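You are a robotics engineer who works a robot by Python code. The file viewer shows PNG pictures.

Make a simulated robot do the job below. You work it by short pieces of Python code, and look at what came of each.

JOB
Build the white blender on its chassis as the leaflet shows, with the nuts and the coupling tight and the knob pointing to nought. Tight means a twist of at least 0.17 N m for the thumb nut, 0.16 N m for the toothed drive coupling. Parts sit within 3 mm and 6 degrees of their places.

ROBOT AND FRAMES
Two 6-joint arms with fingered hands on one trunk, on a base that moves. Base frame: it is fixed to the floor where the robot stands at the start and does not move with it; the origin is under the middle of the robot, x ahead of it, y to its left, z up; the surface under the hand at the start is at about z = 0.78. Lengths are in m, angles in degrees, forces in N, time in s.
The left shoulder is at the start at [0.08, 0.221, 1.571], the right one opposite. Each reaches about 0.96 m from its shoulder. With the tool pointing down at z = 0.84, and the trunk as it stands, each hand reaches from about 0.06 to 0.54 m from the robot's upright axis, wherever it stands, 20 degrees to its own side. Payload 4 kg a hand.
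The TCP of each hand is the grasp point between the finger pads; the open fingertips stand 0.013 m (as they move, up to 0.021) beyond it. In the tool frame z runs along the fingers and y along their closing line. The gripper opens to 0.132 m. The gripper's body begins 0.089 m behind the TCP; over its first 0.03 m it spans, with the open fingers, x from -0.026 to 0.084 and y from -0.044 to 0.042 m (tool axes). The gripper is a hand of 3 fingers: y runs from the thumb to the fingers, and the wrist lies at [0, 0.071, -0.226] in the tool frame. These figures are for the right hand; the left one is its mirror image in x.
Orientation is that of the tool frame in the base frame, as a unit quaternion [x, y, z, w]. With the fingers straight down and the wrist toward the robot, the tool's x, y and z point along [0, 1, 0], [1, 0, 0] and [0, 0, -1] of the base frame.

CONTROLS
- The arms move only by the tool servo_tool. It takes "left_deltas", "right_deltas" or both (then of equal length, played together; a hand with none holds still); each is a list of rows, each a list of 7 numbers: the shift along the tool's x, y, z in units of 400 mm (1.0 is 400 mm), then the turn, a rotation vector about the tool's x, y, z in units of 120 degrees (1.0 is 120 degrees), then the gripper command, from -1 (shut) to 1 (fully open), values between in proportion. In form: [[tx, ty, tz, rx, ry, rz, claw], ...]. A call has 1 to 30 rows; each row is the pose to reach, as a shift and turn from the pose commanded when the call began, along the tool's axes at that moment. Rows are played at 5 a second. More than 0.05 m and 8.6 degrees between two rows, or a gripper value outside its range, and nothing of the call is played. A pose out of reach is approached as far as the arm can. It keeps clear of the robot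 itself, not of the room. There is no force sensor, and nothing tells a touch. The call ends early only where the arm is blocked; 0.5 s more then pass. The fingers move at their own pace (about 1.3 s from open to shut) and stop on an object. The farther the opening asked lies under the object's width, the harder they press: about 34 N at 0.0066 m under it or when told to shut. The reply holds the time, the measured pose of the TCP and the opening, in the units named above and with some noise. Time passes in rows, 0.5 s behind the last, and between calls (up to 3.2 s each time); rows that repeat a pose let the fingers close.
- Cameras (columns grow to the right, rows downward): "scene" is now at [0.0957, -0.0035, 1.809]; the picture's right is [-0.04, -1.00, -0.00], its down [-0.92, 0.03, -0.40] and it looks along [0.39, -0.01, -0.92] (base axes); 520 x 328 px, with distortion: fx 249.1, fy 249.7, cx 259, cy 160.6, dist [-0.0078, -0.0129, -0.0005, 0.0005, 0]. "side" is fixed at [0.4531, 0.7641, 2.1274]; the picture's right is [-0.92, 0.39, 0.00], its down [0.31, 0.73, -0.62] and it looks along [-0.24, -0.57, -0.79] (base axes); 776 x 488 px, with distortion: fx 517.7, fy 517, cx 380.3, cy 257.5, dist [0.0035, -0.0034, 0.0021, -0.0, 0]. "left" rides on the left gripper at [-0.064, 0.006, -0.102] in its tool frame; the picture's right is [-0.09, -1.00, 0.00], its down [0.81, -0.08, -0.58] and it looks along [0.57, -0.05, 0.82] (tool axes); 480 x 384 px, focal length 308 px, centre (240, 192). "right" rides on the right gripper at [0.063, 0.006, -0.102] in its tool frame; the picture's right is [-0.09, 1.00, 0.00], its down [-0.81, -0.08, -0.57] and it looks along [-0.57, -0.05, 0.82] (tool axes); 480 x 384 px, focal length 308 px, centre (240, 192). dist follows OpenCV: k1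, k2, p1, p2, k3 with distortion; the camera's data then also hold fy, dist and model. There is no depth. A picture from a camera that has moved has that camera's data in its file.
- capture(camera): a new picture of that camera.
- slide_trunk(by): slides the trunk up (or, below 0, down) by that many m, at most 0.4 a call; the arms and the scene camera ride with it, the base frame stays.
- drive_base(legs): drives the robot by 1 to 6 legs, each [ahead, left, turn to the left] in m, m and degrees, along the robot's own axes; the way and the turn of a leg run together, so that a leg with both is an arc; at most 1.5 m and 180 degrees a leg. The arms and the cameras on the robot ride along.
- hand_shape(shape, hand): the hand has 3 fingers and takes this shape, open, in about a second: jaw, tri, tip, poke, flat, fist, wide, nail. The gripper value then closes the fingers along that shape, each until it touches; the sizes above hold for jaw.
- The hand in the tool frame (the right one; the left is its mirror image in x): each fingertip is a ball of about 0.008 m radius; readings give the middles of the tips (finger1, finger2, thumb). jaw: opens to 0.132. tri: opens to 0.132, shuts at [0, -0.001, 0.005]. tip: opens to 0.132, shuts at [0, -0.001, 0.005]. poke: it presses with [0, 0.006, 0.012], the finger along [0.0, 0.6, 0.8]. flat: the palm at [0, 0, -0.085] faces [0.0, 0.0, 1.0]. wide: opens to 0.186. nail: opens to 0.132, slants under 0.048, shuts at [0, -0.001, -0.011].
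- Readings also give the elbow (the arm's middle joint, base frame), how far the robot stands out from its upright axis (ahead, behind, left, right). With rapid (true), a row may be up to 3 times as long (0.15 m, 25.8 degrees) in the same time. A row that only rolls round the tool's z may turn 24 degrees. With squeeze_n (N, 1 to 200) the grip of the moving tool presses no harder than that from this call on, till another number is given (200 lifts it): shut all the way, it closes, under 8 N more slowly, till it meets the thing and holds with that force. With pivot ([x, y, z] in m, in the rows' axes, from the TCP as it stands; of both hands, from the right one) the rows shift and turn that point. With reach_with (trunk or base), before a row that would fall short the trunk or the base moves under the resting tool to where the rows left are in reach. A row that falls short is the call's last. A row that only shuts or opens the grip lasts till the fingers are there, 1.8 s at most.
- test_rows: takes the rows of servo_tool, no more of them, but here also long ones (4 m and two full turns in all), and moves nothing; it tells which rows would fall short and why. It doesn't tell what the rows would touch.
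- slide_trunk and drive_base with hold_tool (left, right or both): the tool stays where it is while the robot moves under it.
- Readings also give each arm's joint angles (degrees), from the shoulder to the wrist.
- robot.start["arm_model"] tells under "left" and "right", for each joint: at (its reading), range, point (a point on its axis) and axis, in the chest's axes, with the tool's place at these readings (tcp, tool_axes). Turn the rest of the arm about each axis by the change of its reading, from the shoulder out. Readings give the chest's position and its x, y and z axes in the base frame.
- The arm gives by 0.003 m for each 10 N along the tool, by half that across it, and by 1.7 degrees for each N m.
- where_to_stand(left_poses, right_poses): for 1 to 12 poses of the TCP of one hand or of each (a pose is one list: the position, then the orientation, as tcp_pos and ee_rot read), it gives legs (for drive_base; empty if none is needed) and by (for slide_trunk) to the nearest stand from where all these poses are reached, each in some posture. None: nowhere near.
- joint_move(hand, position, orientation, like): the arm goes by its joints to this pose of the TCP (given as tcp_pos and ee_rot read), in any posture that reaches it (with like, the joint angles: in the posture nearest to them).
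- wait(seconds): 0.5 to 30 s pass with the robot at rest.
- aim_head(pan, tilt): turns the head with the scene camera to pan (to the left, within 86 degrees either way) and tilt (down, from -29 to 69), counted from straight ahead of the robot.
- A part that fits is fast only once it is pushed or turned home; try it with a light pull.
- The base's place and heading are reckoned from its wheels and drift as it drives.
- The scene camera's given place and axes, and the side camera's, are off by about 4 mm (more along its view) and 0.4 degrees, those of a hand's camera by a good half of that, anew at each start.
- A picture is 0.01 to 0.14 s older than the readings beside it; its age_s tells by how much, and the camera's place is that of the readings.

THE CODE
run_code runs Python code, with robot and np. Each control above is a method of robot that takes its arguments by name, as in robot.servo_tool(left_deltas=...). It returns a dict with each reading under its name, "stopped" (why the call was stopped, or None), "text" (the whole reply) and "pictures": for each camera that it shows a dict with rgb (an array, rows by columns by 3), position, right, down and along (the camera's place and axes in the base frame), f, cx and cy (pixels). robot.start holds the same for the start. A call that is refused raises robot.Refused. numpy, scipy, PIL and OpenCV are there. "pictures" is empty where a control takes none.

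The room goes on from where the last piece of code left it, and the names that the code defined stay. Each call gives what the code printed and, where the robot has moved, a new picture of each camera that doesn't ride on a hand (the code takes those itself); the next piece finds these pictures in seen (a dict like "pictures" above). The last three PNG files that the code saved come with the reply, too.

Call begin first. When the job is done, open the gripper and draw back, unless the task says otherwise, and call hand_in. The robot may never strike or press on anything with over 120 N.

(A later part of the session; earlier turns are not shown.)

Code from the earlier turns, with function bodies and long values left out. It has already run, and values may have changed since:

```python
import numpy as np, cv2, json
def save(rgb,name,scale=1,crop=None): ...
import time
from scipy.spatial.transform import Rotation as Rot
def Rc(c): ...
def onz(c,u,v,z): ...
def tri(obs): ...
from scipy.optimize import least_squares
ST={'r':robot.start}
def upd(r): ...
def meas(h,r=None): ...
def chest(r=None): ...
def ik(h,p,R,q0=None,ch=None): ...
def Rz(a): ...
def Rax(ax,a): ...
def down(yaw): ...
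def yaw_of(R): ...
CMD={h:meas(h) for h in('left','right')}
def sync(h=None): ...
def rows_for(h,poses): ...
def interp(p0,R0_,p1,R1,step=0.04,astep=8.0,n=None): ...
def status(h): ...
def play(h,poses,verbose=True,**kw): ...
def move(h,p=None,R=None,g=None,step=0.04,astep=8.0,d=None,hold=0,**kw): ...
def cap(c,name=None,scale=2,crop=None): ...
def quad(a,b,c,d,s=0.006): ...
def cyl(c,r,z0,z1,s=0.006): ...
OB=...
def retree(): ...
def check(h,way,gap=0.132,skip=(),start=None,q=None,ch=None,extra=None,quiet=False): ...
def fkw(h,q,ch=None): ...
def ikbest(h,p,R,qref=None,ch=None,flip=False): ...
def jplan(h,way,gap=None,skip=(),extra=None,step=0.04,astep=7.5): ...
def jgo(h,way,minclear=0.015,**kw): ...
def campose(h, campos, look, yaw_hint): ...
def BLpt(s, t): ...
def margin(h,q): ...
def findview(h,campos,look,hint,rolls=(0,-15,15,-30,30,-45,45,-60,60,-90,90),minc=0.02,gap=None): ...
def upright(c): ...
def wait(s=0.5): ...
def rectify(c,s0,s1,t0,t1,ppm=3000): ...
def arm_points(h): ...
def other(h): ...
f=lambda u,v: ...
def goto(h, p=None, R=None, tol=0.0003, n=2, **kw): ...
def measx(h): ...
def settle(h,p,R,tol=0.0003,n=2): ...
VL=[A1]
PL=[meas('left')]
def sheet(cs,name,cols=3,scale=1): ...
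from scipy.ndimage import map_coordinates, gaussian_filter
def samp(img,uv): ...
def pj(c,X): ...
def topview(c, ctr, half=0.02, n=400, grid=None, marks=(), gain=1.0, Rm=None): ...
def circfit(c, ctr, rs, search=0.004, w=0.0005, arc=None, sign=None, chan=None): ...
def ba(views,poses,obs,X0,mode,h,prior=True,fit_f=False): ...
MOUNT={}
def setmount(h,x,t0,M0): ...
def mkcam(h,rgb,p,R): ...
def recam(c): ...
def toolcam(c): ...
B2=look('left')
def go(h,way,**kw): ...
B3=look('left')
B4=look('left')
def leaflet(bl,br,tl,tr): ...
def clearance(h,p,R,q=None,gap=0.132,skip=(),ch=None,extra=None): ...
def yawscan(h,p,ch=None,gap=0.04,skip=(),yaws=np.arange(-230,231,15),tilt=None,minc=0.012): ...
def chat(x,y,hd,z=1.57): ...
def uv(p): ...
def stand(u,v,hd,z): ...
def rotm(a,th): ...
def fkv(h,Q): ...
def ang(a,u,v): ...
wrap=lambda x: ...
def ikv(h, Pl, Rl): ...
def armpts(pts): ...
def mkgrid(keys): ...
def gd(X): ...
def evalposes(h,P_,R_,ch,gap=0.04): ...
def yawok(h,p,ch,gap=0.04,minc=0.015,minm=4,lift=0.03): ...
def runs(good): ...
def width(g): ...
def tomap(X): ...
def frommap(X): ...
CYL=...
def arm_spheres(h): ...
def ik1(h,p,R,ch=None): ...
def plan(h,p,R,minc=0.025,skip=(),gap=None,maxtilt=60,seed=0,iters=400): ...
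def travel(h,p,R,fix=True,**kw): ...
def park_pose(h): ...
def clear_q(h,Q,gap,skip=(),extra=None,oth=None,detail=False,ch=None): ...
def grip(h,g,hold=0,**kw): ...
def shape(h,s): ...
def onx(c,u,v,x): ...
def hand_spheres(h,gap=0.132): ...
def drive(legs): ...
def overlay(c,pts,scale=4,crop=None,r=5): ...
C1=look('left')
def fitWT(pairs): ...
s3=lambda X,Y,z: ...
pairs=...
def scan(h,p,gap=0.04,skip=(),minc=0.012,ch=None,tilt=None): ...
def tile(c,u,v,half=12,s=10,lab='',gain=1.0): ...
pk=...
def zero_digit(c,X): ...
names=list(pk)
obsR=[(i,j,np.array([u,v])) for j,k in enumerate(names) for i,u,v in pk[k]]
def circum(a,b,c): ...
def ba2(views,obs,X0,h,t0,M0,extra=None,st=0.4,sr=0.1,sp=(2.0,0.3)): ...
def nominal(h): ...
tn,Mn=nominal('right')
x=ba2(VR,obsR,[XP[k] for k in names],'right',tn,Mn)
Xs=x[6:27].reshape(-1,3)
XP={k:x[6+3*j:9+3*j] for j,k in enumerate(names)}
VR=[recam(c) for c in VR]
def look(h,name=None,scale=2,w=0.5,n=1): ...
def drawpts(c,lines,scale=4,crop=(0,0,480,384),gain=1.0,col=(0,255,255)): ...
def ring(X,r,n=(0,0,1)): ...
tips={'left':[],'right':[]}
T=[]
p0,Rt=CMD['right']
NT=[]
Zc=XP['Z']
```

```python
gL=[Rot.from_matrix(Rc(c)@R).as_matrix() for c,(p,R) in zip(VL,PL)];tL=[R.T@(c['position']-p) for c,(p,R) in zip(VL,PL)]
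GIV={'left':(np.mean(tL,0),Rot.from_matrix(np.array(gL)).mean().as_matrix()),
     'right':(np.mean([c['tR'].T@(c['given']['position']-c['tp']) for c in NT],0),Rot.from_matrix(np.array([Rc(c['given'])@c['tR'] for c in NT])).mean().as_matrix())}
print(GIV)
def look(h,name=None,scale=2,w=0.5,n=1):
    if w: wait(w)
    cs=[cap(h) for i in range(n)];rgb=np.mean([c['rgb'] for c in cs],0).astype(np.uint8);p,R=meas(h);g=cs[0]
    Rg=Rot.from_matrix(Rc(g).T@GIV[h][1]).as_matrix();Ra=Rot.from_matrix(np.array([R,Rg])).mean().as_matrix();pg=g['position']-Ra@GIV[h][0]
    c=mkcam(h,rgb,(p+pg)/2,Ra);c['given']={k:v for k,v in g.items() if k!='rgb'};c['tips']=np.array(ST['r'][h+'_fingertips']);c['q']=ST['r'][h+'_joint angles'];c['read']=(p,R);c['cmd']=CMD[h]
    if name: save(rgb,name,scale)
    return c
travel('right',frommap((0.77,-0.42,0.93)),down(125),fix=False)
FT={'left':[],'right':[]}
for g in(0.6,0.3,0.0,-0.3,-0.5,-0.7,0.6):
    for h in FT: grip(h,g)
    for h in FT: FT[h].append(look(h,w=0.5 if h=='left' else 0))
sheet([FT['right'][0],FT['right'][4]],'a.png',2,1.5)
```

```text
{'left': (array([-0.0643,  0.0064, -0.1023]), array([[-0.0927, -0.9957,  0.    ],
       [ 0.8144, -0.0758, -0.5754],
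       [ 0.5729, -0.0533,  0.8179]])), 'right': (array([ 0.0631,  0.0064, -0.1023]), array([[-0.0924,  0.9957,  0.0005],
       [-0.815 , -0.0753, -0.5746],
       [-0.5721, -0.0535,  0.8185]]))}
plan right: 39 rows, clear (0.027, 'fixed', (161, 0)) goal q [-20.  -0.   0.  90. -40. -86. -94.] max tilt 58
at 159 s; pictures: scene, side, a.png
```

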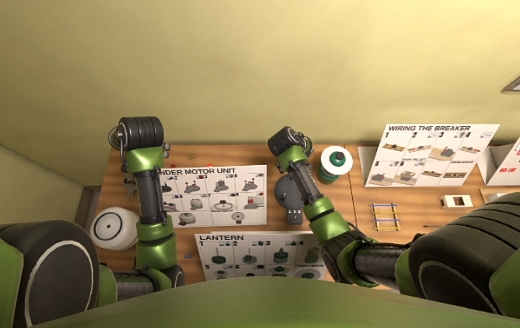

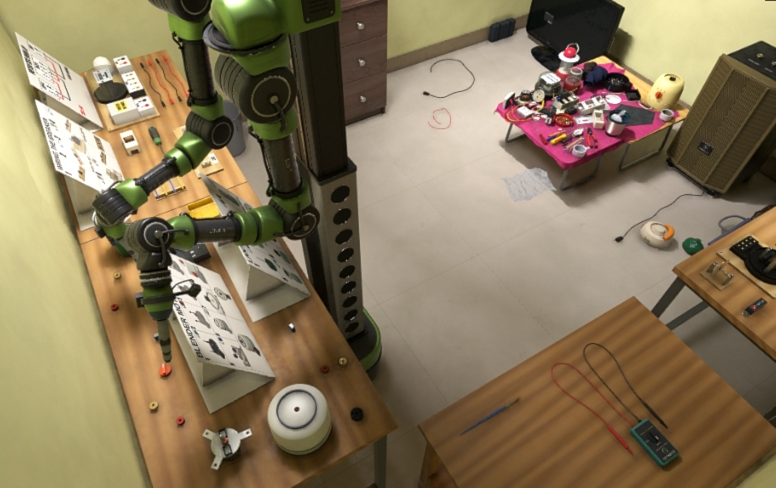

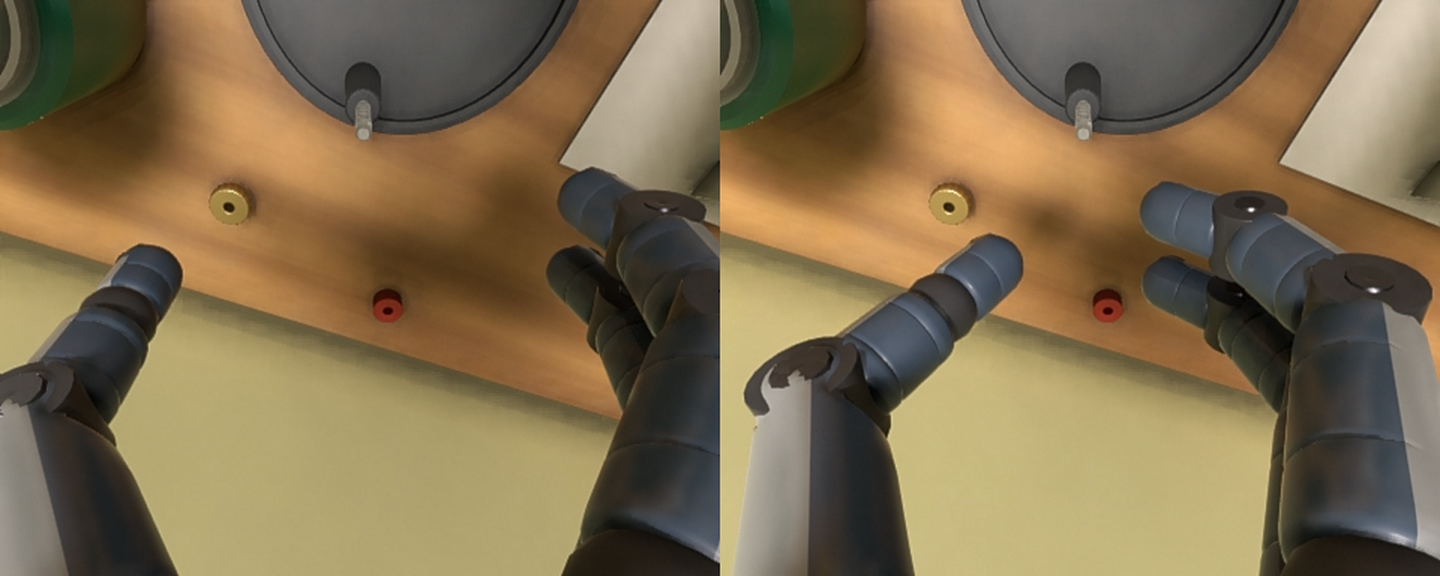

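```python
def tipfit(c,t,thumb):
    tc=toolcam(c);img=gaussian_filter(c['rgb'].astype(float),(0.5,0.5,0));L=ring(t,0.008,t-tc['position'])[:-1];p=pj(tc,L);o=pj(tc,t)
    d=pj(tc,t+np.array([0,0.004 if thumb else -0.004,0]))-o;d/=np.linalg.norm(d);U=(p-o)/np.linalg.norm(p-o,axis=1)[:,None]
    m=(U@d>0.15)|((U[:,1]<0)&(U@d>-0.1));m&=~((U[:,1]<-0.75));p=p[m];U=U[m]
    g=np.arange(-10,10,0.25);G=np.array(np.meshgrid(g,g)).reshape(2,-1).T
    e=(samp(img,p+U*1.2+G[:,None])-samp(img,p-U*1.2+G[:,None]))@[1,0.3,-0.6];s=(np.sign(e)*np.sqrt(np.abs(e))).mean(1)
    return o+G[s.argmax()],s.max()
FO={}
for h in FT:
    o=[]
    for c in FT[h]:
        for j,t in enumerate(c['tips']):
            t=t.copy();t[0]=0 if j==2 else np.sign(t[0])*0.012;t[2]=0.004 if j==2 else 0.005
            u,s=tipfit(c,t,j==2);o.append((t,u))
    FO[h]=o;t0,M=MOUNT[h]
    def f(x):
        A=M;cam=dict(position=t0+x/1000,right=A[0],down=A[1],along=A[2],f=308,cx=240,cy=192);return np.ravel([pj(cam,t)-u for t,u in o])
    s=least_squares(f,np.zeros(3),loss='soft_l1');print(h,s.x,t0+s.x/1000,'\n',np.round(s.fun.reshape(-1,6),1))
```

```text
left [-0.3417 -0.8238  2.488 ] [-0.0636  0.0042 -0.1007] 
 [[ 1.  -1.6  0.4  0.  -0.4  1.1]
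 [ 2.5 -1.1  1.1  0.3 -0.5  1.3]
 [-0.6 -0.9 -1.1  0.3 -0.6  0.6]
 [ 2.4 -0.8  0.3  0.3  0.5  0.3]
 [-1.1 -1.1 -1.   0.3  1.5  0.5]
 [-4.1 -0.8 -3.   0.6  0.3  0.3]
 [-0.3 -1.9  1.2  0.3  0.1  0.6]]
right [ 1.0145 -0.5407 -5.4181] [ 0.068   0.0053 -0.1074] 
 [[ 0.3 -0.6 -0.8  0.8  2.3 -1. ]
 [ 1.1  0.  -0.6  1.7  0.3  0. ]
 [ 1.5 -0.  -0.7  1.4  0.3 -1.2]
 [ 2.5 -0.4  0.9  0.2  0.8 -0.4]
 [-1.6  0.3 -0.5  0.9  0.3 -1.1]
 [-0.9  0.  -1.9  0.8 -0.5 -0.8]
 [ 0.8 -0.6 -1.4  1.  -1.8 -0. ]]
at 159 s; pictures: none, as the robot has not moved
```

```python
MOUNT['left']=(np.array([-0.0635,0.0047,-0.101]),MOUNT['left'][1])
x=ba2(VR,obsR,[XP[k] for k in names],'right',np.array([0.068,0.0055,-0.1074]),MOUNT['right'][1],sp=(0.3,0.15),st=0.6)
setmount('right',x,np.array([0.068,0.0055,-0.1074]),MOUNT['right'][1]);XP={k:x[6+3*j:9+3*j] for j,k in enumerate(names)}
E=x[27:].reshape(-1,6)
VRc=[mkcam('right',c['rgb'],c['tp']+e[:3]/1000,Rot.from_rotvec(np.radians(e[3:])).as_matrix()@c['tR']) for c,e in zip(VR,E)]
o,Rs,an=circum(XP['A'],XP['B'],XP['C']);print(o,Rs,an);ZS=np.mean([XP[k][2] for k in 'ABC'])
for k in 'AB':
    for z in(0.842,0.844,0.846,0.848):
        print(k,z,[np.round((circfit(VRc[i],np.r_[XP[k][:2],z],[0.0075],search=0.003,w=0.0004)[0]-XP[k])[:2]*1000,1).tolist() for i in(0,2,4)])
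def studlines(zp=0.845):
    L=[]
    for k in 'ABC':
        X=XP[k];L+=[ring(X,0.0018),ring(np.r_[X[:2],zp],0.0075),ring(np.r_[X[:2],zp],0.0025),ring(np.r_[X[:2],0.79],0.008)]
    return L+[ring(np.r_[o,0.79],0.074),ring(np.r_[o,0.78],0.074)]
save(drawpts(VRc[2],studlines(),4.5,(130,0,450,230),1.5),'a.png')
```

```text
rms 0.08 x [ 0.1552 -0.0071 -0.0054  0.0237 -0.0363  0.016 ] sd [0.2426 0.2951 0.2976 0.0944 0.0875 0.1258] 
 [[ 0.644  -0.3858  0.8764]
 [ 0.6547 -0.4693  0.8766]
 [ 0.7409 -0.4157  0.8763]
 [ 0.5716 -0.4376  0.8204]
 [ 0.5959 -0.4343  0.8115]
 [ 0.8359 -0.4495  0.795 ]
 [ 0.8573 -0.3305  0.7927]] 
 [[ 0.   -0.44  0.02 -0.   -0.03  0.02]
 [-0.71  0.54 -0.26 -0.01  0.05  0.01]
 [ 0.85  0.32  0.08  0.04 -0.03 -0.  ]
 [ 0.22 -0.05 -0.12  0.02  0.03 -0.1 ]
 [ 0.37 -0.29 -0.11  0.02 -0.    0.02]
 [-0.73 -0.09  0.4  -0.06 -0.    0.05]]
right (array([ 0.068 ,  0.0057, -0.1074]), array([[-0.0954,  0.9954,  0.0011],
       [-0.8138, -0.0774, -0.576 ],
       [-0.5732, -0.0558,  0.8175]]))
[ 0.6856 -0.4229] 0.05575867074320162 [np.float64(138.28831759570247), np.float64(-123.63773469791118), np.float64(7.390072917896296)]
A 0.842 [[-1.1, 0.7], [0.0, 0.3], [0.0, 0.0]]
A 0.844 [[-1.7, -0.0], [0.4, -1.1], [0.9, -0.5]]
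A 0.846 [[-2.5, 3.5], [0.8, -2.6], [1.8, -1.2]]
A 0.848 [[-2.5, 3.5], [1.1, -3.5], [2.8, -1.9]]
B 0.842 [[0.2, -0.0], [-0.4, 0.6], [0.1, -0.0]]
B 0.844 [[-0.5, 0.2], [-0.1, 0.1], [1.0, 0.2]]
B 0.846 [[-1.3, 0.3], [0.1, -0.5], [1.7, 0.5]]
B 0.848 [[-2.0, 0.5], [0.3, -0.8], [2.6, 0.7]]
at 159 s; pictures: a.png
```

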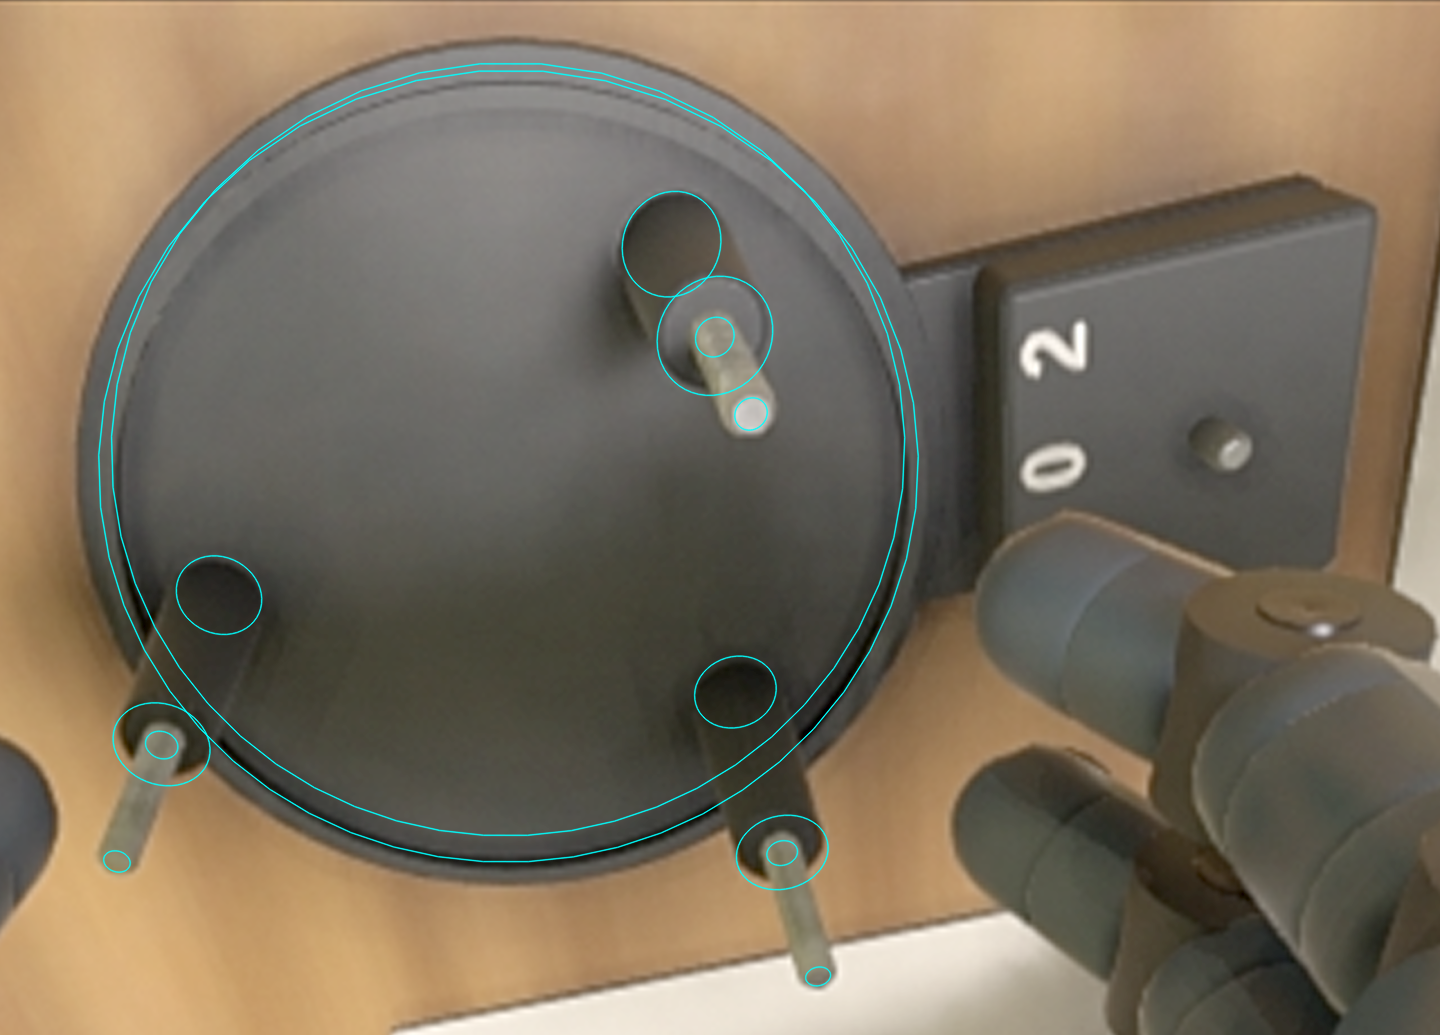

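```python
fc,e=tri([(VRc[1],292,210.5),(VRc[2],217,229),(VRc[4],49,49.5),(VRc[5],141,174)]);print(fc,e)
C1=recam(C1);B2,B3,B4=[recam(c) for c in(B2,B3,B4)]
g2m=tri([(B2,(1032-816)/1.7,361/1.7),(B3,407/1.7,392/1.7),(B4,(1154-816)/1.7,295/1.7)])[0];n2m=tri([(B2,(963-816)/1.7,428/1.7),(B3,436/1.7,478/1.7),(B4,(1176-816)/1.7,410/1.7)])[0];print(g2m,n2m)
pairs2=[(onz(C1,244,28,0.793),onz(B4,(1154-816)/1.7,295/1.7,0.793)),(onz(C1,190.3,69.5,0.795),onz(B4,(1176-816)/1.7,410/1.7,0.795)),(fc,onz(B3,243/1.7,636/1.7,fc[2])),(XP['K'],onz(mkcam('right',None,*meas('right',robot.start)),260.7,145.5,0.8204)),(XP['A'],onz(mkcam('right',None,*meas('right',robot.start)),389.3,96.5,0.8764))]+pairs[2:5]
fitWT(pairs2)
OB['wall']=quad((0.798,0.6,0.7),(1.016,-0.9,0.7),(1.016,-0.9,1.6),(0.798,0.6,1.6),0.005);GRID=mkgrid(['BL','LA','WL','wall','lantern'])
CYL['chassis']=(tuple(tomap(np.r_[o,0])[:2]),0.068,0.878);ZT=0.781
cp,cR=chest()
for z in(1.57,1.54,1.52,1.50):
    ch=(np.r_[cp[:2],z],cR);print(z,'g3',scan('right',np.r_[XP['G'][:2],0.794],0.04,('table',),0.012,ch),'C',scan('right',np.r_[XP['C'][:2],0.856],0.04,('table','chassis'),0.012,ch),scan('right',np.r_[XP['C'][:2],0.91],0.04,('table','chassis'),0.012,ch))
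```

```text
[ 0.7159 -0.3166  0.8086] [array([-1.8, -0.9]), array([4.9, 2.4]), array([13.9, 13.3]), array([-15.3,  -4.7])]
[0.7406 0.0989 0.7936] [0.7991 0.0301 0.7951]
WT deg 1.05 [ 0.0077 -0.0129  0.    ] res mm [[-1.2, 8.9], [-0.5, 9.6], [-0.1, -66.1], [7.0, 8.3], [5.6, 9.2], [-1.4, 14.3], [-3.0, 8.3], [-6.3, 7.5]]
1.57 g3 [] C [(-155, -5), (40, 90), (150, 190)] [(-150, -40), (75, 190)]
1.54 g3 [(135, 135)] C [(-155, -30), (65, 90), (150, 190)] [(-150, -50), (85, 190)]
1.52 g3 [(115, 135)] C [(-150, -35), (75, 90), (150, 190)] [(-150, -55), (90, 190)]
1.5 g3 [(115, 125)] C [(-150, -135), (170, 180)] [(-150, -60), (95, 190)]
at 159 s; pictures: none, as the robot has not moved
```

```python
fc,e=tri([(VRc[1],292,210.5),(VRc[2],217,229),(VRc[4],49,49.5)]);print(fc,e)
pairs2[2]=(fc,onz(B3,243/1.7,636/1.7,fc[2]));fitWT(pairs2)
CYL['chassis']=(tuple(tomap(np.r_[o,0])[:2]),0.068,0.878)
for z in(1.54,1.52,1.50):
    ch=(np.r_[cp[:2],z],cR);print(z,'g3',scan('right',np.r_[XP['G'][:2],0.794],0.04,('table',),0.012,ch),'n3',scan('right',np.r_[XP['N'][:2],0.794],0.04,('table',),0.012,ch),'C',scan('right',np.r_[XP['C'][:2],0.856],0.04,('table','chassis'),0.012,ch))
ch=(np.r_[cp[:2],1.52],cR)
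for yaw in(115,125,135,145):
    q,m=ik1('right',np.r_[XP['G'][:2],0.794],down(yaw),ch);print(yaw,np.round(q),m,clear_q('right',q[None],0.04,('table',),detail=True,ch=ch))
print(len(hand_spheres('right')), 'left at lower trunk',clear_q('left',np.array([ST['r']['left_joint angles']]),0.1,detail=True,ch=ch),'right',clear_q('right',np.array([ST['r']['right_joint angles']]),0.1,detail=True,ch=ch))
```

```text
[ 0.7251 -0.2954  0.7813] [array([-0.7, -0.5]), array([0.4, 0.2]), array([-1. ,  0.3])]
WT deg 0.30 [ 0.0097 -0.015   0.    ] res mm [[2.3, -2.8], [2.1, -2.9], [-3.4, 4.9], [3.3, -1.3], [2.7, -1.3], [-3.3, 3.2], [-2.5, 0.5], [-1.1, -0.3]]
1.54 g3 [(135, 145)] n3 [(110, 130)] C [(-155, -30), (65, 95), (140, 190)]
1.52 g3 [(115, 145)] n3 [(110, 130)] C [(-150, -35), (75, 95), (140, 190)]
1.5 g3 [(110, 125)] n3 [(110, 130)] C [(-135, -130), (160, 165)]
115 [-23.  36.   0.  21. -43. -69. -63.] 5.5892288589392365 (0.021, 'fixed', (0, 27))
125 [-23.  30.   0.  32. -44. -67. -73.] 16.954154534286772 (0.021, 'fixed', (0, 24))
135 [-22.  26.   0.  39. -45. -62. -83.] 23.744390648550592 (0.015, 'fixed', (0, 38))
145 [-22.  23.   0.  44. -44. -57. -92.] 28.86797599964686 (0.012, 'fixed', (0, 38))
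32 left at lower trunk (0.006, 'fixed', (0, 0)) right (-0.012, 'chassis', (0, 8))
at 159 s; pictures: none, as the robot has not moved
```

```python
def trunk(z):
    cp,cR=chest();ch=(np.r_[cp[:2],z],cR)
    for h in('left','right'):
        q,m=ik1(h,*meas(h),ch);c=clear_q(h,q[None],ST['r'][h+'_finger_gap'],('table','chassis','motor','shell','box'),detail=True,ch=ch);print(h,round(m,1),c)
        if m<2 or c[0]<0.008: raise RuntimeError('trunk move not ok')
    r=upd(robot.slide_trunk(by=float(z-cp[2]),hold_tool='both'));print(r['stopped'],r['chest position'],[np.round((meas(h)[0]-CMD[h][0])*1000,1) for h in CMD]);sync()
def gcmd(gap): return float(np.clip(gap/0.066-1,-1,1))
sync();grip('right',gcmd(0.042));trunk(1.52)
G3=XP['G'].copy()
travel('right',np.r_[G3[:2],0.835],down(125),fix=False)
c=look('right');X,s=circfit(c,G3,[0.0101,0.0032],sign=[-1,1],chan=[1,-1,0]);print(X,s,status('right'))
save(drawpts(c,[ring(X,0.0101),ring(X,0.0032),ring(np.r_[X[:2],0.781],0.0101)],5,(120,50,360,250),1.3),'a.png')
```

```text
left 13.1 (0.051, 'fixed', (0, 0))
right 22.4 (0.038, 'fixed', (0, 33))
None [0.2799, -0.3279, 1.5199] [array([ 0.3, -0.3,  0.5]), array([ 1.4,  1. , -1.3])]
plan right: 5 rows, clear (0.021, 'fixed', (49, 24)) goal q [-23.  23.   0.  50. -41. -75. -82.] max tilt 1
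[ 0.8558 -0.3318  0.7927] 10.446535631125712 right t=164.8 p=[ 0.8563 -0.3317  0.8347] yaw=124.8 err_mm=[-1.  -1.2 -0.3] rot_err=[-0.1 -0.1 -0.2] gap=0.0413 q=[-22.7, 22.3, 0.0, 52.5, -41.5, -76.4, -82.4]
at 165 s; pictures: scene, side, a.png
```

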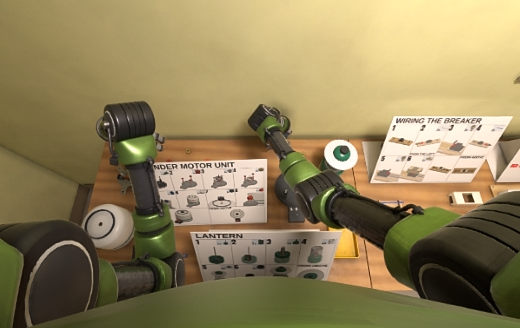

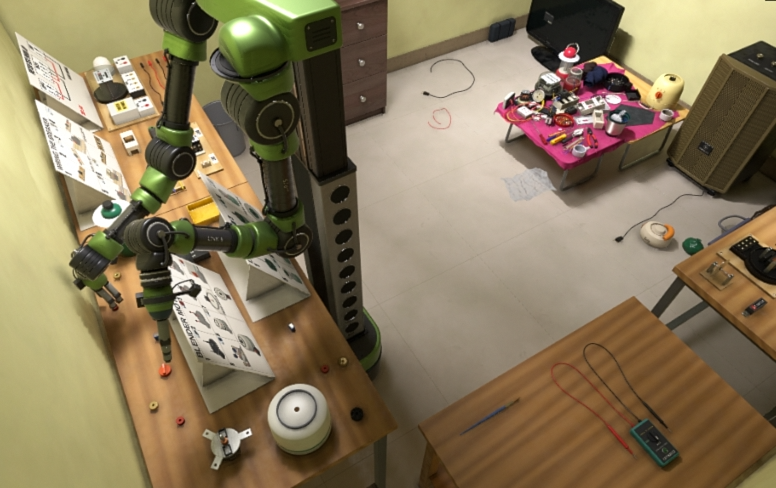

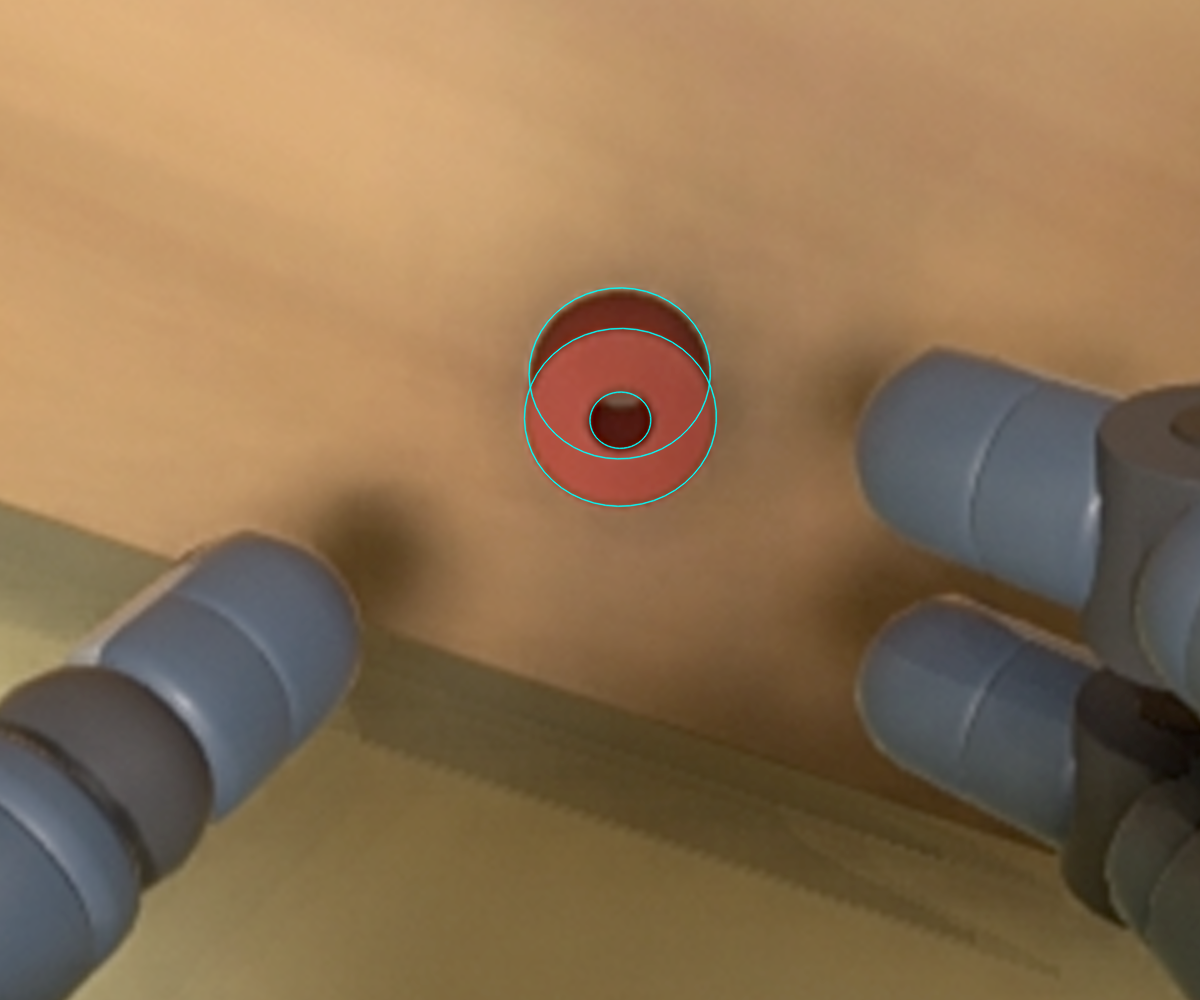

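```python
def toward(h,c,p,R=None,step=0.02,**kw):
    # move by the difference between target p and where picture c puts the tool
    Rn=CMD[h][1] if R is None else R@c['tR'].T@CMD[h][1]
    return move(h,CMD[h][0]+(np.array(p)-c['tp']),Rot.from_matrix(Rn).as_matrix(),step=step,verbose=False,**kw)
def intool(c,X): return c['tR'].T@(np.array(X)-c['tp'])
def gromfit(c,X0,search=0.004): return circfit(c,X0,[0.0101,0.0032],sign=[-1,1],chan=[1,-1,0],search=search)[0]
R=down(125)
toward('right',c,np.r_[X[:2],0.806]-R[:,1]*0.002);c=look('right');X=gromfit(c,X);print(X,intool(c,X),c['tp'])
toward('right',c,np.r_[X[:2],0.7945]-R[:,1]*0.002,step=0.006);c=look('right');X=gromfit(c,X);print(X,intool(c,X),c['tp'],c['tips'])
save(drawpts(c,[ring(X,0.0101),ring(X,0.0032),ring(np.r_[X[:2],0.781],0.0101)],4,(120,70,360,250),1.3),'a.png')
```

```text
[ 0.8571 -0.3319  0.7927] [-0.     0.002  0.014] [ 0.8582 -0.3335  0.8066]
[ 0.8567 -0.3323  0.7927] [0.0011 0.0013 0.0018] [ 0.8583 -0.3327  0.7945] [[ 0.012   0.0284  0.0052]
 [-0.0125  0.0284  0.0056]
 [ 0.     -0.0303  0.0039]]
at 168 s; pictures: scene, side, a.png
```

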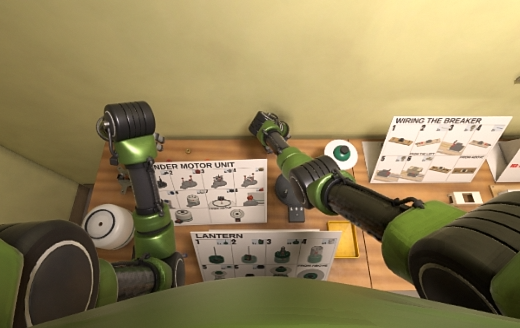

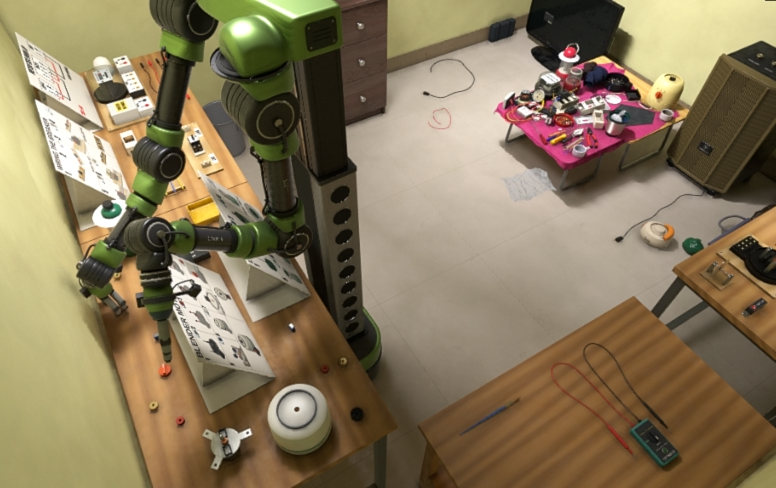

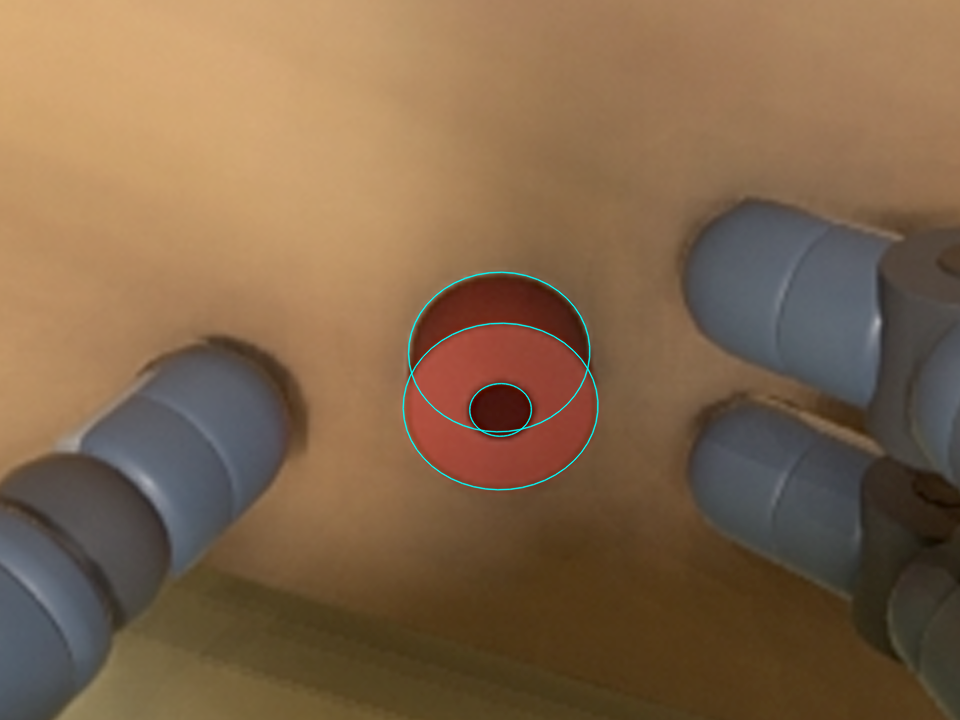

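```python
r=grip('right',-1,hold=2,squeeze_n=10);print(r['right_finger_gap'],r['right_fingertips'])
c1=look('right');X1=gromfit(c1,X);print(X1,intool(c1,X1))
move('right',d=(0,0,0.025),step=0.006)
c2=look('right');tc=toolcam(c2);Xt=gromfit(tc,intool(c1,X1));print(Xt,c2['tips'],ST['r']['right_finger_gap'])
sheet([drawpts(c1,[ring(X1,0.0101),ring(X1,0.0032),ring(np.r_[X1[:2],0.781],0.0101)],5,(170,100,320,230),1.3),drawpts(tc,[ring(Xt,0.0101),ring(Xt,0.0032),ring(Xt+[0,0,0.012],0.0101)],5,(170,100,320,230),1.3)],'a.png',2)
```

```text
0.0131 [[0.012, 0.0141, 0.0055], [-0.012, 0.0151, 0.0052], [0.0001, -0.0157, 0.0044]]
[ 0.8578 -0.3323  0.7927] [0.0004 0.0007 0.0024]
right t=171.1 p=[ 0.8581 -0.333   0.8179] yaw=124.9 err_mm=[-0.1 -1.9 -0.6] rot_err=[-0.1 -0.  -0.1] gap=0.0095 q=[-22.6, 24.1, 0.0, 46.5, -42.3, -73.2, -79.6]
[-0.      0.0016  0.0024] [[ 0.0122  0.012   0.0056]
 [-0.0116  0.0118  0.0048]
 [-0.0001 -0.0135  0.0035]] 0.0095
at 172 s; pictures: scene, side, a.png
```

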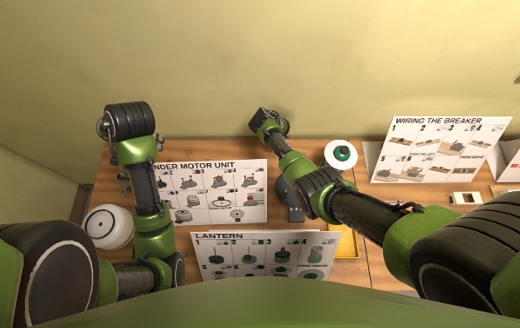

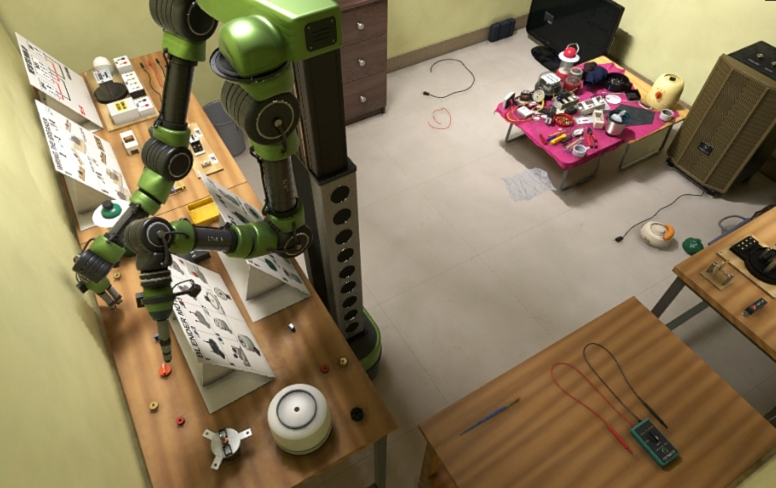

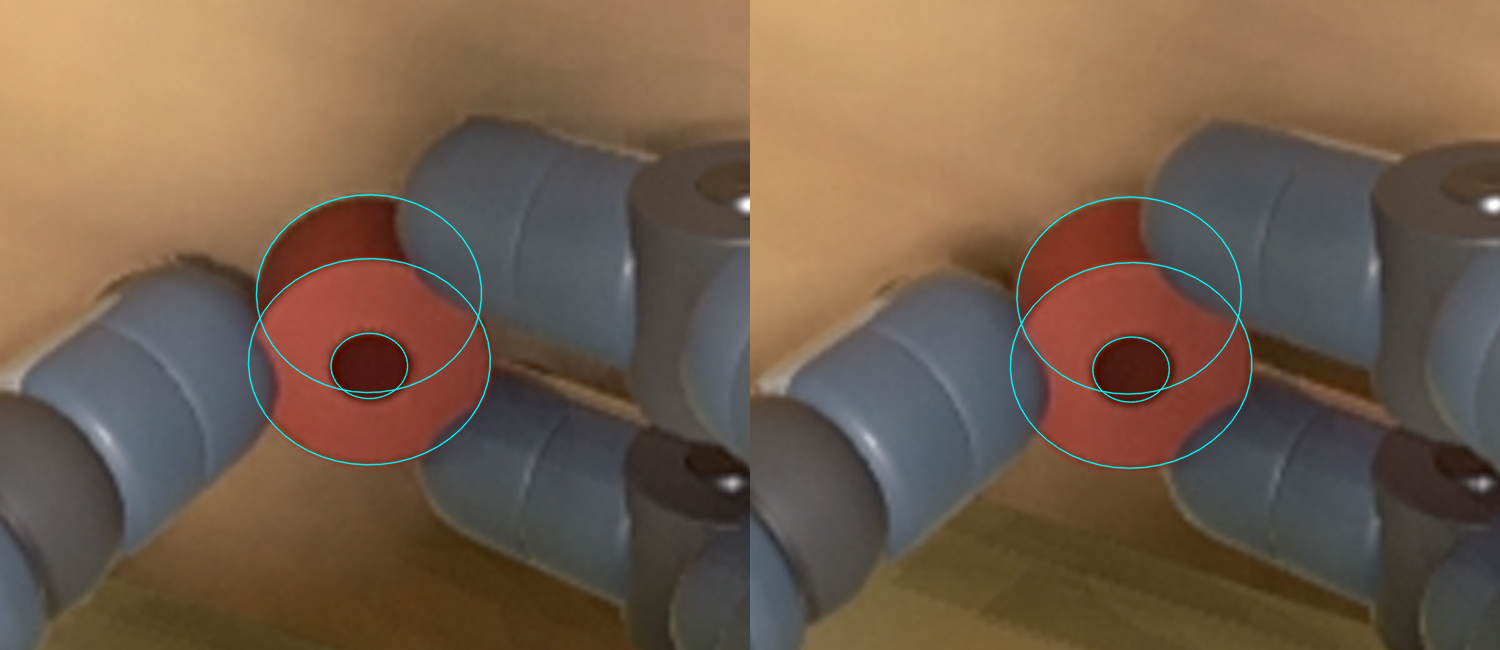

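```python
from scipy.spatial import ConvexHull
def silh(c,circles,cut=None,ds=0.7):
    # outline of a convex body of level circles [(centre,r),...]; points and outward normals in the picture. cut: drop the arc of the last circle
    pts=np.vstack([pj(c,ring(X,r)[:-1]) for X,r in circles]);own=np.repeat(np.arange(len(circles)),48);hv=ConvexHull(pts).vertices;P_=[];N_=[]
    for a,b in zip(hv,np.roll(hv,-1)):
        if cut and own[a]==len(circles)-1 and own[b]==len(circles)-1: continue
        d=pts[b]-pts[a];L=np.linalg.norm(d);n=max(1,int(round(L/ds)))
        for k in range(n): P_.append(pts[a]+d*(k+.5)/n);N_.append(np.r_[np.array([d[1],-d[0]])/L,L/n])
    N_=np.array(N_);return np.array(P_),N_[:,:2],N_[:,2]
def shiftfit(c,P_,N_,W_,rng=5,w=0.9,mask=None):
    if 'sm' not in c: c['sm']=np.sqrt(gaussian_filter(c['rgb'].astype(float),(0.5,0.5,0))+4)
    img=c['sm'];keep=(P_>3).all(1)&(P_[:,0]<477)&(P_[:,1]<381)
    if mask is not None: keep&=~mask(P_)
    fr=W_[keep].sum()/W_.sum()
    if keep.sum()<8: return np.zeros(2),0,0
    P_,N_,W_=P_[keep],N_[keep],W_[keep];best=np.zeros(2)
    for r_,st in((rng,0.5),(0.6,0.05)):
        g=np.arange(-r_,r_+1e-9,st);G=np.array(np.meshgrid(g,g)).reshape(2,-1).T+best
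        e=np.linalg.norm(samp(img,P_+N_*w+G[:,None])-samp(img,P_-N_*w+G[:,None]),axis=-1)
        s=np.sqrt(e)*W_
        # balance the side edges and the end
        ax=np.linalg.eigh((N_*W_[:,None]).T@N_)[1][:,0];wt=1+2*np.abs(N_@ax);s=(s*wt).sum(1)/(W_*wt).sum();best=G[s.argmax()]
    return best,s.max(),fr
def studmodel(X,r=0.00275,ch=0.001,rt=0.0019,L=0.012): X=np.array(X);return [(X,rt),(X-[0,0,ch],r),(X-[0,0,L],r)]
for r_ in(0.0025,0.00265,0.0028,0.00295):
    for ch_ in(0.0008,0.0015):
        S=[];D=[]
        for k in 'ABC':
            for i,u,v in pk[k]:
                d,s,fr=shiftfit(VRc[i],*silh(VRc[i],studmodel(XP[k],r_,ch_),True),rng=3);S.append(s);up=pj(VRc[i],XP[k]+[0,0,0.001])-pj(VRc[i],XP[k]);up/=np.linalg.norm(up);D.append([d@up,d[0]*up[1]-d[1]*up[0]])
        print(r_,ch_,round(np.mean(S),3),np.round(np.median(D,0),2),np.round(np.std(D,0),2))
print(status('right'),wait()['right_finger_gap'])
```

```text
0.0025 0.0008 1.704 [ 0.26 -0.05] [0.89 0.35]
0.0025 0.0015 1.7 [0.55 0.01] [1.   0.33]
0.00265 0.0008 1.755 [ 0.02 -0.  ] [0.82 0.25]
0.00265 0.0015 1.755 [0.39 0.04] [0.93 0.24]
0.0028 0.0008 1.791 [-0.29  0.02] [0.79 0.14]
0.0028 0.0015 1.792 [0.2 0. ] [0.88 0.14]
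0.00295 0.0008 1.804 [-0.51  0.01] [0.76 0.14]
0.00295 0.0015 1.806 [-0.    0.02] [0.84 0.14]
right t=171.6 p=[ 0.8581 -0.3335  0.818 ] yaw=124.8 err_mm=[-0.1 -2.4 -0.5] rot_err=[-0.2 -0.1 -0.2] gap=0.0095 q=[-22.6, 24.0, 0.0, 46.7, -42.3, -73.2, -79.6] 0.0095
at 172 s; pictures: scene, side
```

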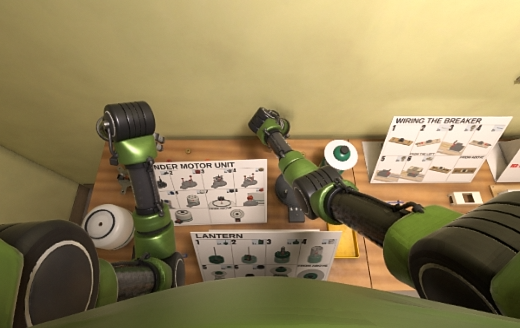

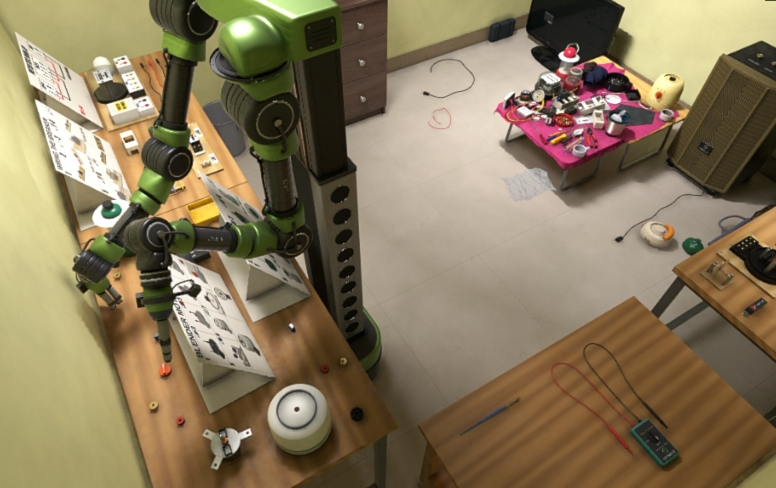

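```python
def e_circle(X,r,n=48,a0=0,a1=360):
    a=np.radians(np.linspace(a0,a1,n,endpoint=False));return np.array(X,float)+r*np.c_[np.cos(a),np.sin(a),0*a],np.c_[-np.sin(a),np.cos(a),0*a]
def e_line(a,b,n=12):
    a=np.array(a,float);b=np.array(b,float);t=np.linspace(0.1,0.9,n)[:,None];return a+(b-a)*t,np.tile((b-a)/np.linalg.norm(b-a),(n,1))
def e_sides(eye,X,r,z0,z1,n=12):
    d=np.array(eye[:2])-X[:2];ph=np.arctan2(d[1],d[0]);da=np.arccos(min(1,r/np.linalg.norm(d)));o=[]
    for s in(1,-1): q=np.array(X[:2])+r*np.array([np.cos(ph+s*da),np.sin(ph+s*da)]);o.append(e_line(np.r_[q,z0],np.r_[q,z1],n))
    return o
def e_far(eye,X,r,n=16,span=75,near=False):
    d=np.array(eye[:2])-X[:2];ph=np.degrees(np.arctan2(d[1],d[0]))+(0 if near else 180);return e_circle(X,r,n,ph-span,ph+span+2*span/n)
def finger_spheres(c,pad=0.002):
    L=[]
    for j,t in enumerate(c['tips']):
        s=-1 if j==2 else 1;y=abs(t[1]);k=np.array([t[0],s*(0.046+(y-0.018)*0.3),-0.047]);m=(t+k)/2+[0,s*0.002,0.002];b=np.array([t[0],s*0.03,-0.1])
        for a_,b_,r0,r1 in((t,m,0.0085,0.0115),(m,k,0.0115,0.014),(k,b,0.014,0.014)):
            for u in np.linspace(0,1,6): L.append(np.r_[a_*(1-u)+b_*u,r0*(1-u)+r1*u+pad])
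    L=np.array(L);return np.c_[L[:,:3]@c['tR'].T+c['tp'],L[:,3]]
def visible(c,X,cyls=(),sph=None):
    eye=c['position'];D=eye-X;L=np.linalg.norm(D,axis=1);D=D/L[:,None];vis=np.ones(len(X),bool)
    if sph is not None:
        V=sph[None,:,:3]-X[:,None];t=np.einsum('nkj,nj->nk',V,D);vis&=~((t>0)&(t<L[:,None])&((V**2).sum(-1)-t*t<sph[:,3]**2)).any(1)
    if len(cyls):
        S=X[:,None]+D[:,None]*np.r_[np.arange(0.002,0.03,0.001),np.arange(0.03,0.14,0.002)][None,:,None]
        for q,r,z0,z1 in cyls: vis&=~((np.linalg.norm(S[...,:2]-np.array(q[:2]),axis=-1)<r)&(S[...,2]>z0)&(S[...,2]<z1)).any(1)
    return vis
def findedges(c,X,T,rng=3.0,thr=0.35):
    if 'sm' not in c: c['sm']=np.sqrt(gaussian_filter(c['rgb'].astype(float),(0.5,0.5,0))+4)
    p=pj(c,X);t=pj(c,X+T*1e-4)-p;t/=np.linalg.norm(t,axis=1)[:,None];n=np.c_[t[:,1],-t[:,0]];g=np.arange(-rng-0.75,rng+0.76,0.25)
    pr=sum(samp(c['sm'],p[:,None]+n[:,None]*g[None,:,None]+t[:,None]*k) for k in(-1,0,1))/3
    e=np.linalg.norm(pr[:,6:]-pr[:,:-6],axis=-1);g=g[3:-3];ew=e*np.exp(-0.5*(g/(rng*0.9))**2)
    pk_=np.zeros_like(e,bool);pk_[:,1:-1]=(e[:,1:-1]>=e[:,:-2])&(e[:,1:-1]>=e[:,2:]);i=np.clip((ew*pk_).argmax(1),1,len(g)-2);k=np.arange(len(p))
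    a,b,d=e[k,i-1],e[k,i],e[k,i+1];off=g[i]+0.25*np.clip(0.5*(a-d)/np.minimum(a-2*b+d,-1e-9),-.5,.5)
    ok=pk_[k,i]&(b>thr)&(p>4).all(1)&(p[:,0]<476)&(p[:,1]<380);return p+n*off[:,None],n,ok
def adj(c,e):
    d=mkcam(c['h'],c['rgb'],c['tp']+np.array(e[:3])/1000,Rot.from_rotvec(np.radians(e[3:6])).as_matrix()@c['tR']);return {**c,**d}
def cat(E): return np.vstack([e[0] for e in E]),np.vstack([e[1] for e in E])
def edgefit(views,model,x0,sx,sp=None,occ=None,rngs=(4,2.5,1.5,1.2),xs=None,verbose=True,fing=True):
    # model(x,cam)->edges; x0 +- sx model parameters; sp: prior on each view's pose (mm, deg) or None for fixed views
    n=len(views);m=len(x0);x0=np.array(x0,float);sx=np.array(sx,float)*np.ones(m);z=np.zeros(m+(6*n if sp is not None else 0))
    spv=None if sp is None else (np.r_[[sp[0]]*3,[sp[1]]*3] if len(sp)==2 else np.array(sp,float))
    cams=lambda z:[adj(c,z[m+6*i:m+6*i+6]*spv) for i,c in enumerate(views)] if sp is not None else views
    for rng in rngs:
        cs=cams(z);x=x0+z[:m]*sx;O=[]
        for c,v in zip(cs,views):
            X,T=cat(model(x,c));q,nn,ok=findedges(c,X,T,rng);v['sm']=c['sm']
            ok&=visible(c,X,occ(x,c) if occ else (),finger_spheres(c) if fing and 'tips' in c else None);O.append((q,nn,ok))
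        def f(z):
            x=x0+z[:m]*sx;r=np.concatenate([((pj(c,cat(model(x,c))[0])-q)*nn).sum(1)[ok] for c,(q,nn,ok) in zip(cams(z),O)]);s=max(0.3,rng/5)
            return np.r_[np.sign(r)*np.sqrt(np.log1p((r/s)**2))*0.7,z]
        s=least_squares(f,z,max_nfev=15,diff_step=None);z=s.x
    cs=cams(z);x=x0+z[:m]*sx;r=np.concatenate([((pj(c,cat(model(x,c))[0])-q)*nn).sum(1)[ok] for c,(q,nn,ok) in zip(cs,O)]);sd=np.sqrt(np.diag(np.linalg.inv(s.jac.T@s.jac)))
    if verbose: print('edges',len(r),'mad px %.2f'%np.median(np.abs(r)),'dpose',np.round(z[m:].reshape(-1,6)*spv,2).tolist() if sp is not None and n<3 else '')
    return x,cs,O,sd[:m]*sx
def drawfit(c,E,O=None,scale=4,crop=(0,0,480,384),gain=1.3,lines=()):
    im=drawpts(c,lines,scale,crop,gain,col=(255,255,0));X,T=cat(E);p=(pj(c,X)-crop[:2])*scale-.5
    for i,q in enumerate(p):
        if O is None or O[2][i]: cv2.circle(im,(int(q[0]*16),int(q[1]*16)),16,(0,255,255),-1,cv2.LINE_AA,4)
    return im
# chassis parameters: 3 studs xy, tip z, stud r, post r, post top z, rim centre xy, rim r, rim z, tip flat r, chamfer
def chassis_edges(x,c,posts='ABC',studs='ABC',zlow=None):
    E=[];eye=c['position']
    for j,k in enumerate('ABC'):
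        q=x[2*j:2*j+2]
        if k in studs: E+=e_sides(eye,q,x[7],(zlow or x[9])+0.003,x[6]-0.001,16)+[e_circle(np.r_[q,x[6]],x[14],14)]
        if k in posts: E+=e_sides(eye,q,x[8],0.80,x[9],12)+[e_circle(np.r_[q,x[9]],x[8],24)]
    return E+[e_circle(np.r_[x[10:12],x[13]],x[12],160)]
def chassis_occ(x,c): return [(x[2*j:2*j+2],x[7]*0.9,x[9],x[6]-0.001) for j in range(3)]+[(x[2*j:2*j+2],x[8]*0.95,0.78,x[9]-0.0005) for j in range(3)]+[(XP['K'],0.045,0.78,0.815)]
x0=np.r_[XP['A'][:2],XP['B'][:2],XP['C'][:2],ZS,0.00295,0.0075,0.8425,o,0.0775,0.788,0.002]
for v in VRc: v['tips']=np.array([[0.012,0.051,0.005],[-0.012,0.051,0.005],[0,-0.052,0.004]])
t0_=time.time()
CH,cs,O,sd=edgefit(VRc,chassis_edges,x0,[5e-4]*6+[5e-4,2e-4,5e-4,2e-3,1e-3,1e-3,2e-3,4e-3,3e-4],sp=(0.5,0.08),occ=chassis_occ,rngs=(5,3,2,1.5,1.2))
print(CH,'\n',sd*1000,time.time()-t0_);print(circum(CH[0:2],CH[2:4],CH[4:6]))
save(drawfit(cs[0],chassis_edges(CH,cs[0]),O[0],4,(130,0,370,260)),'a.png')
```

```text
edges 1793 mad px 0.25 dpose 
[ 0.644  -0.3857  0.6546 -0.4692  0.7408 -0.4157  0.8768  0.003   0.0073  0.8422  0.6859 -0.4224  0.0786  0.7835  0.002 ] 
 [0.1836 0.2104 0.1762 0.1708 0.2033 0.1865 0.3205 0.0153 0.0229 0.3848 0.1822 0.1933 0.1662 0.5427 0.0253] 30.148966073989868
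(array([ 0.6855, -0.4228]), np.float64(0.05569973221383698), [np.float64(138.22894794528466), np.float64(-123.68317162438287), np.float64(7.3629854062515205)])
at 172 s; pictures: a.png
```

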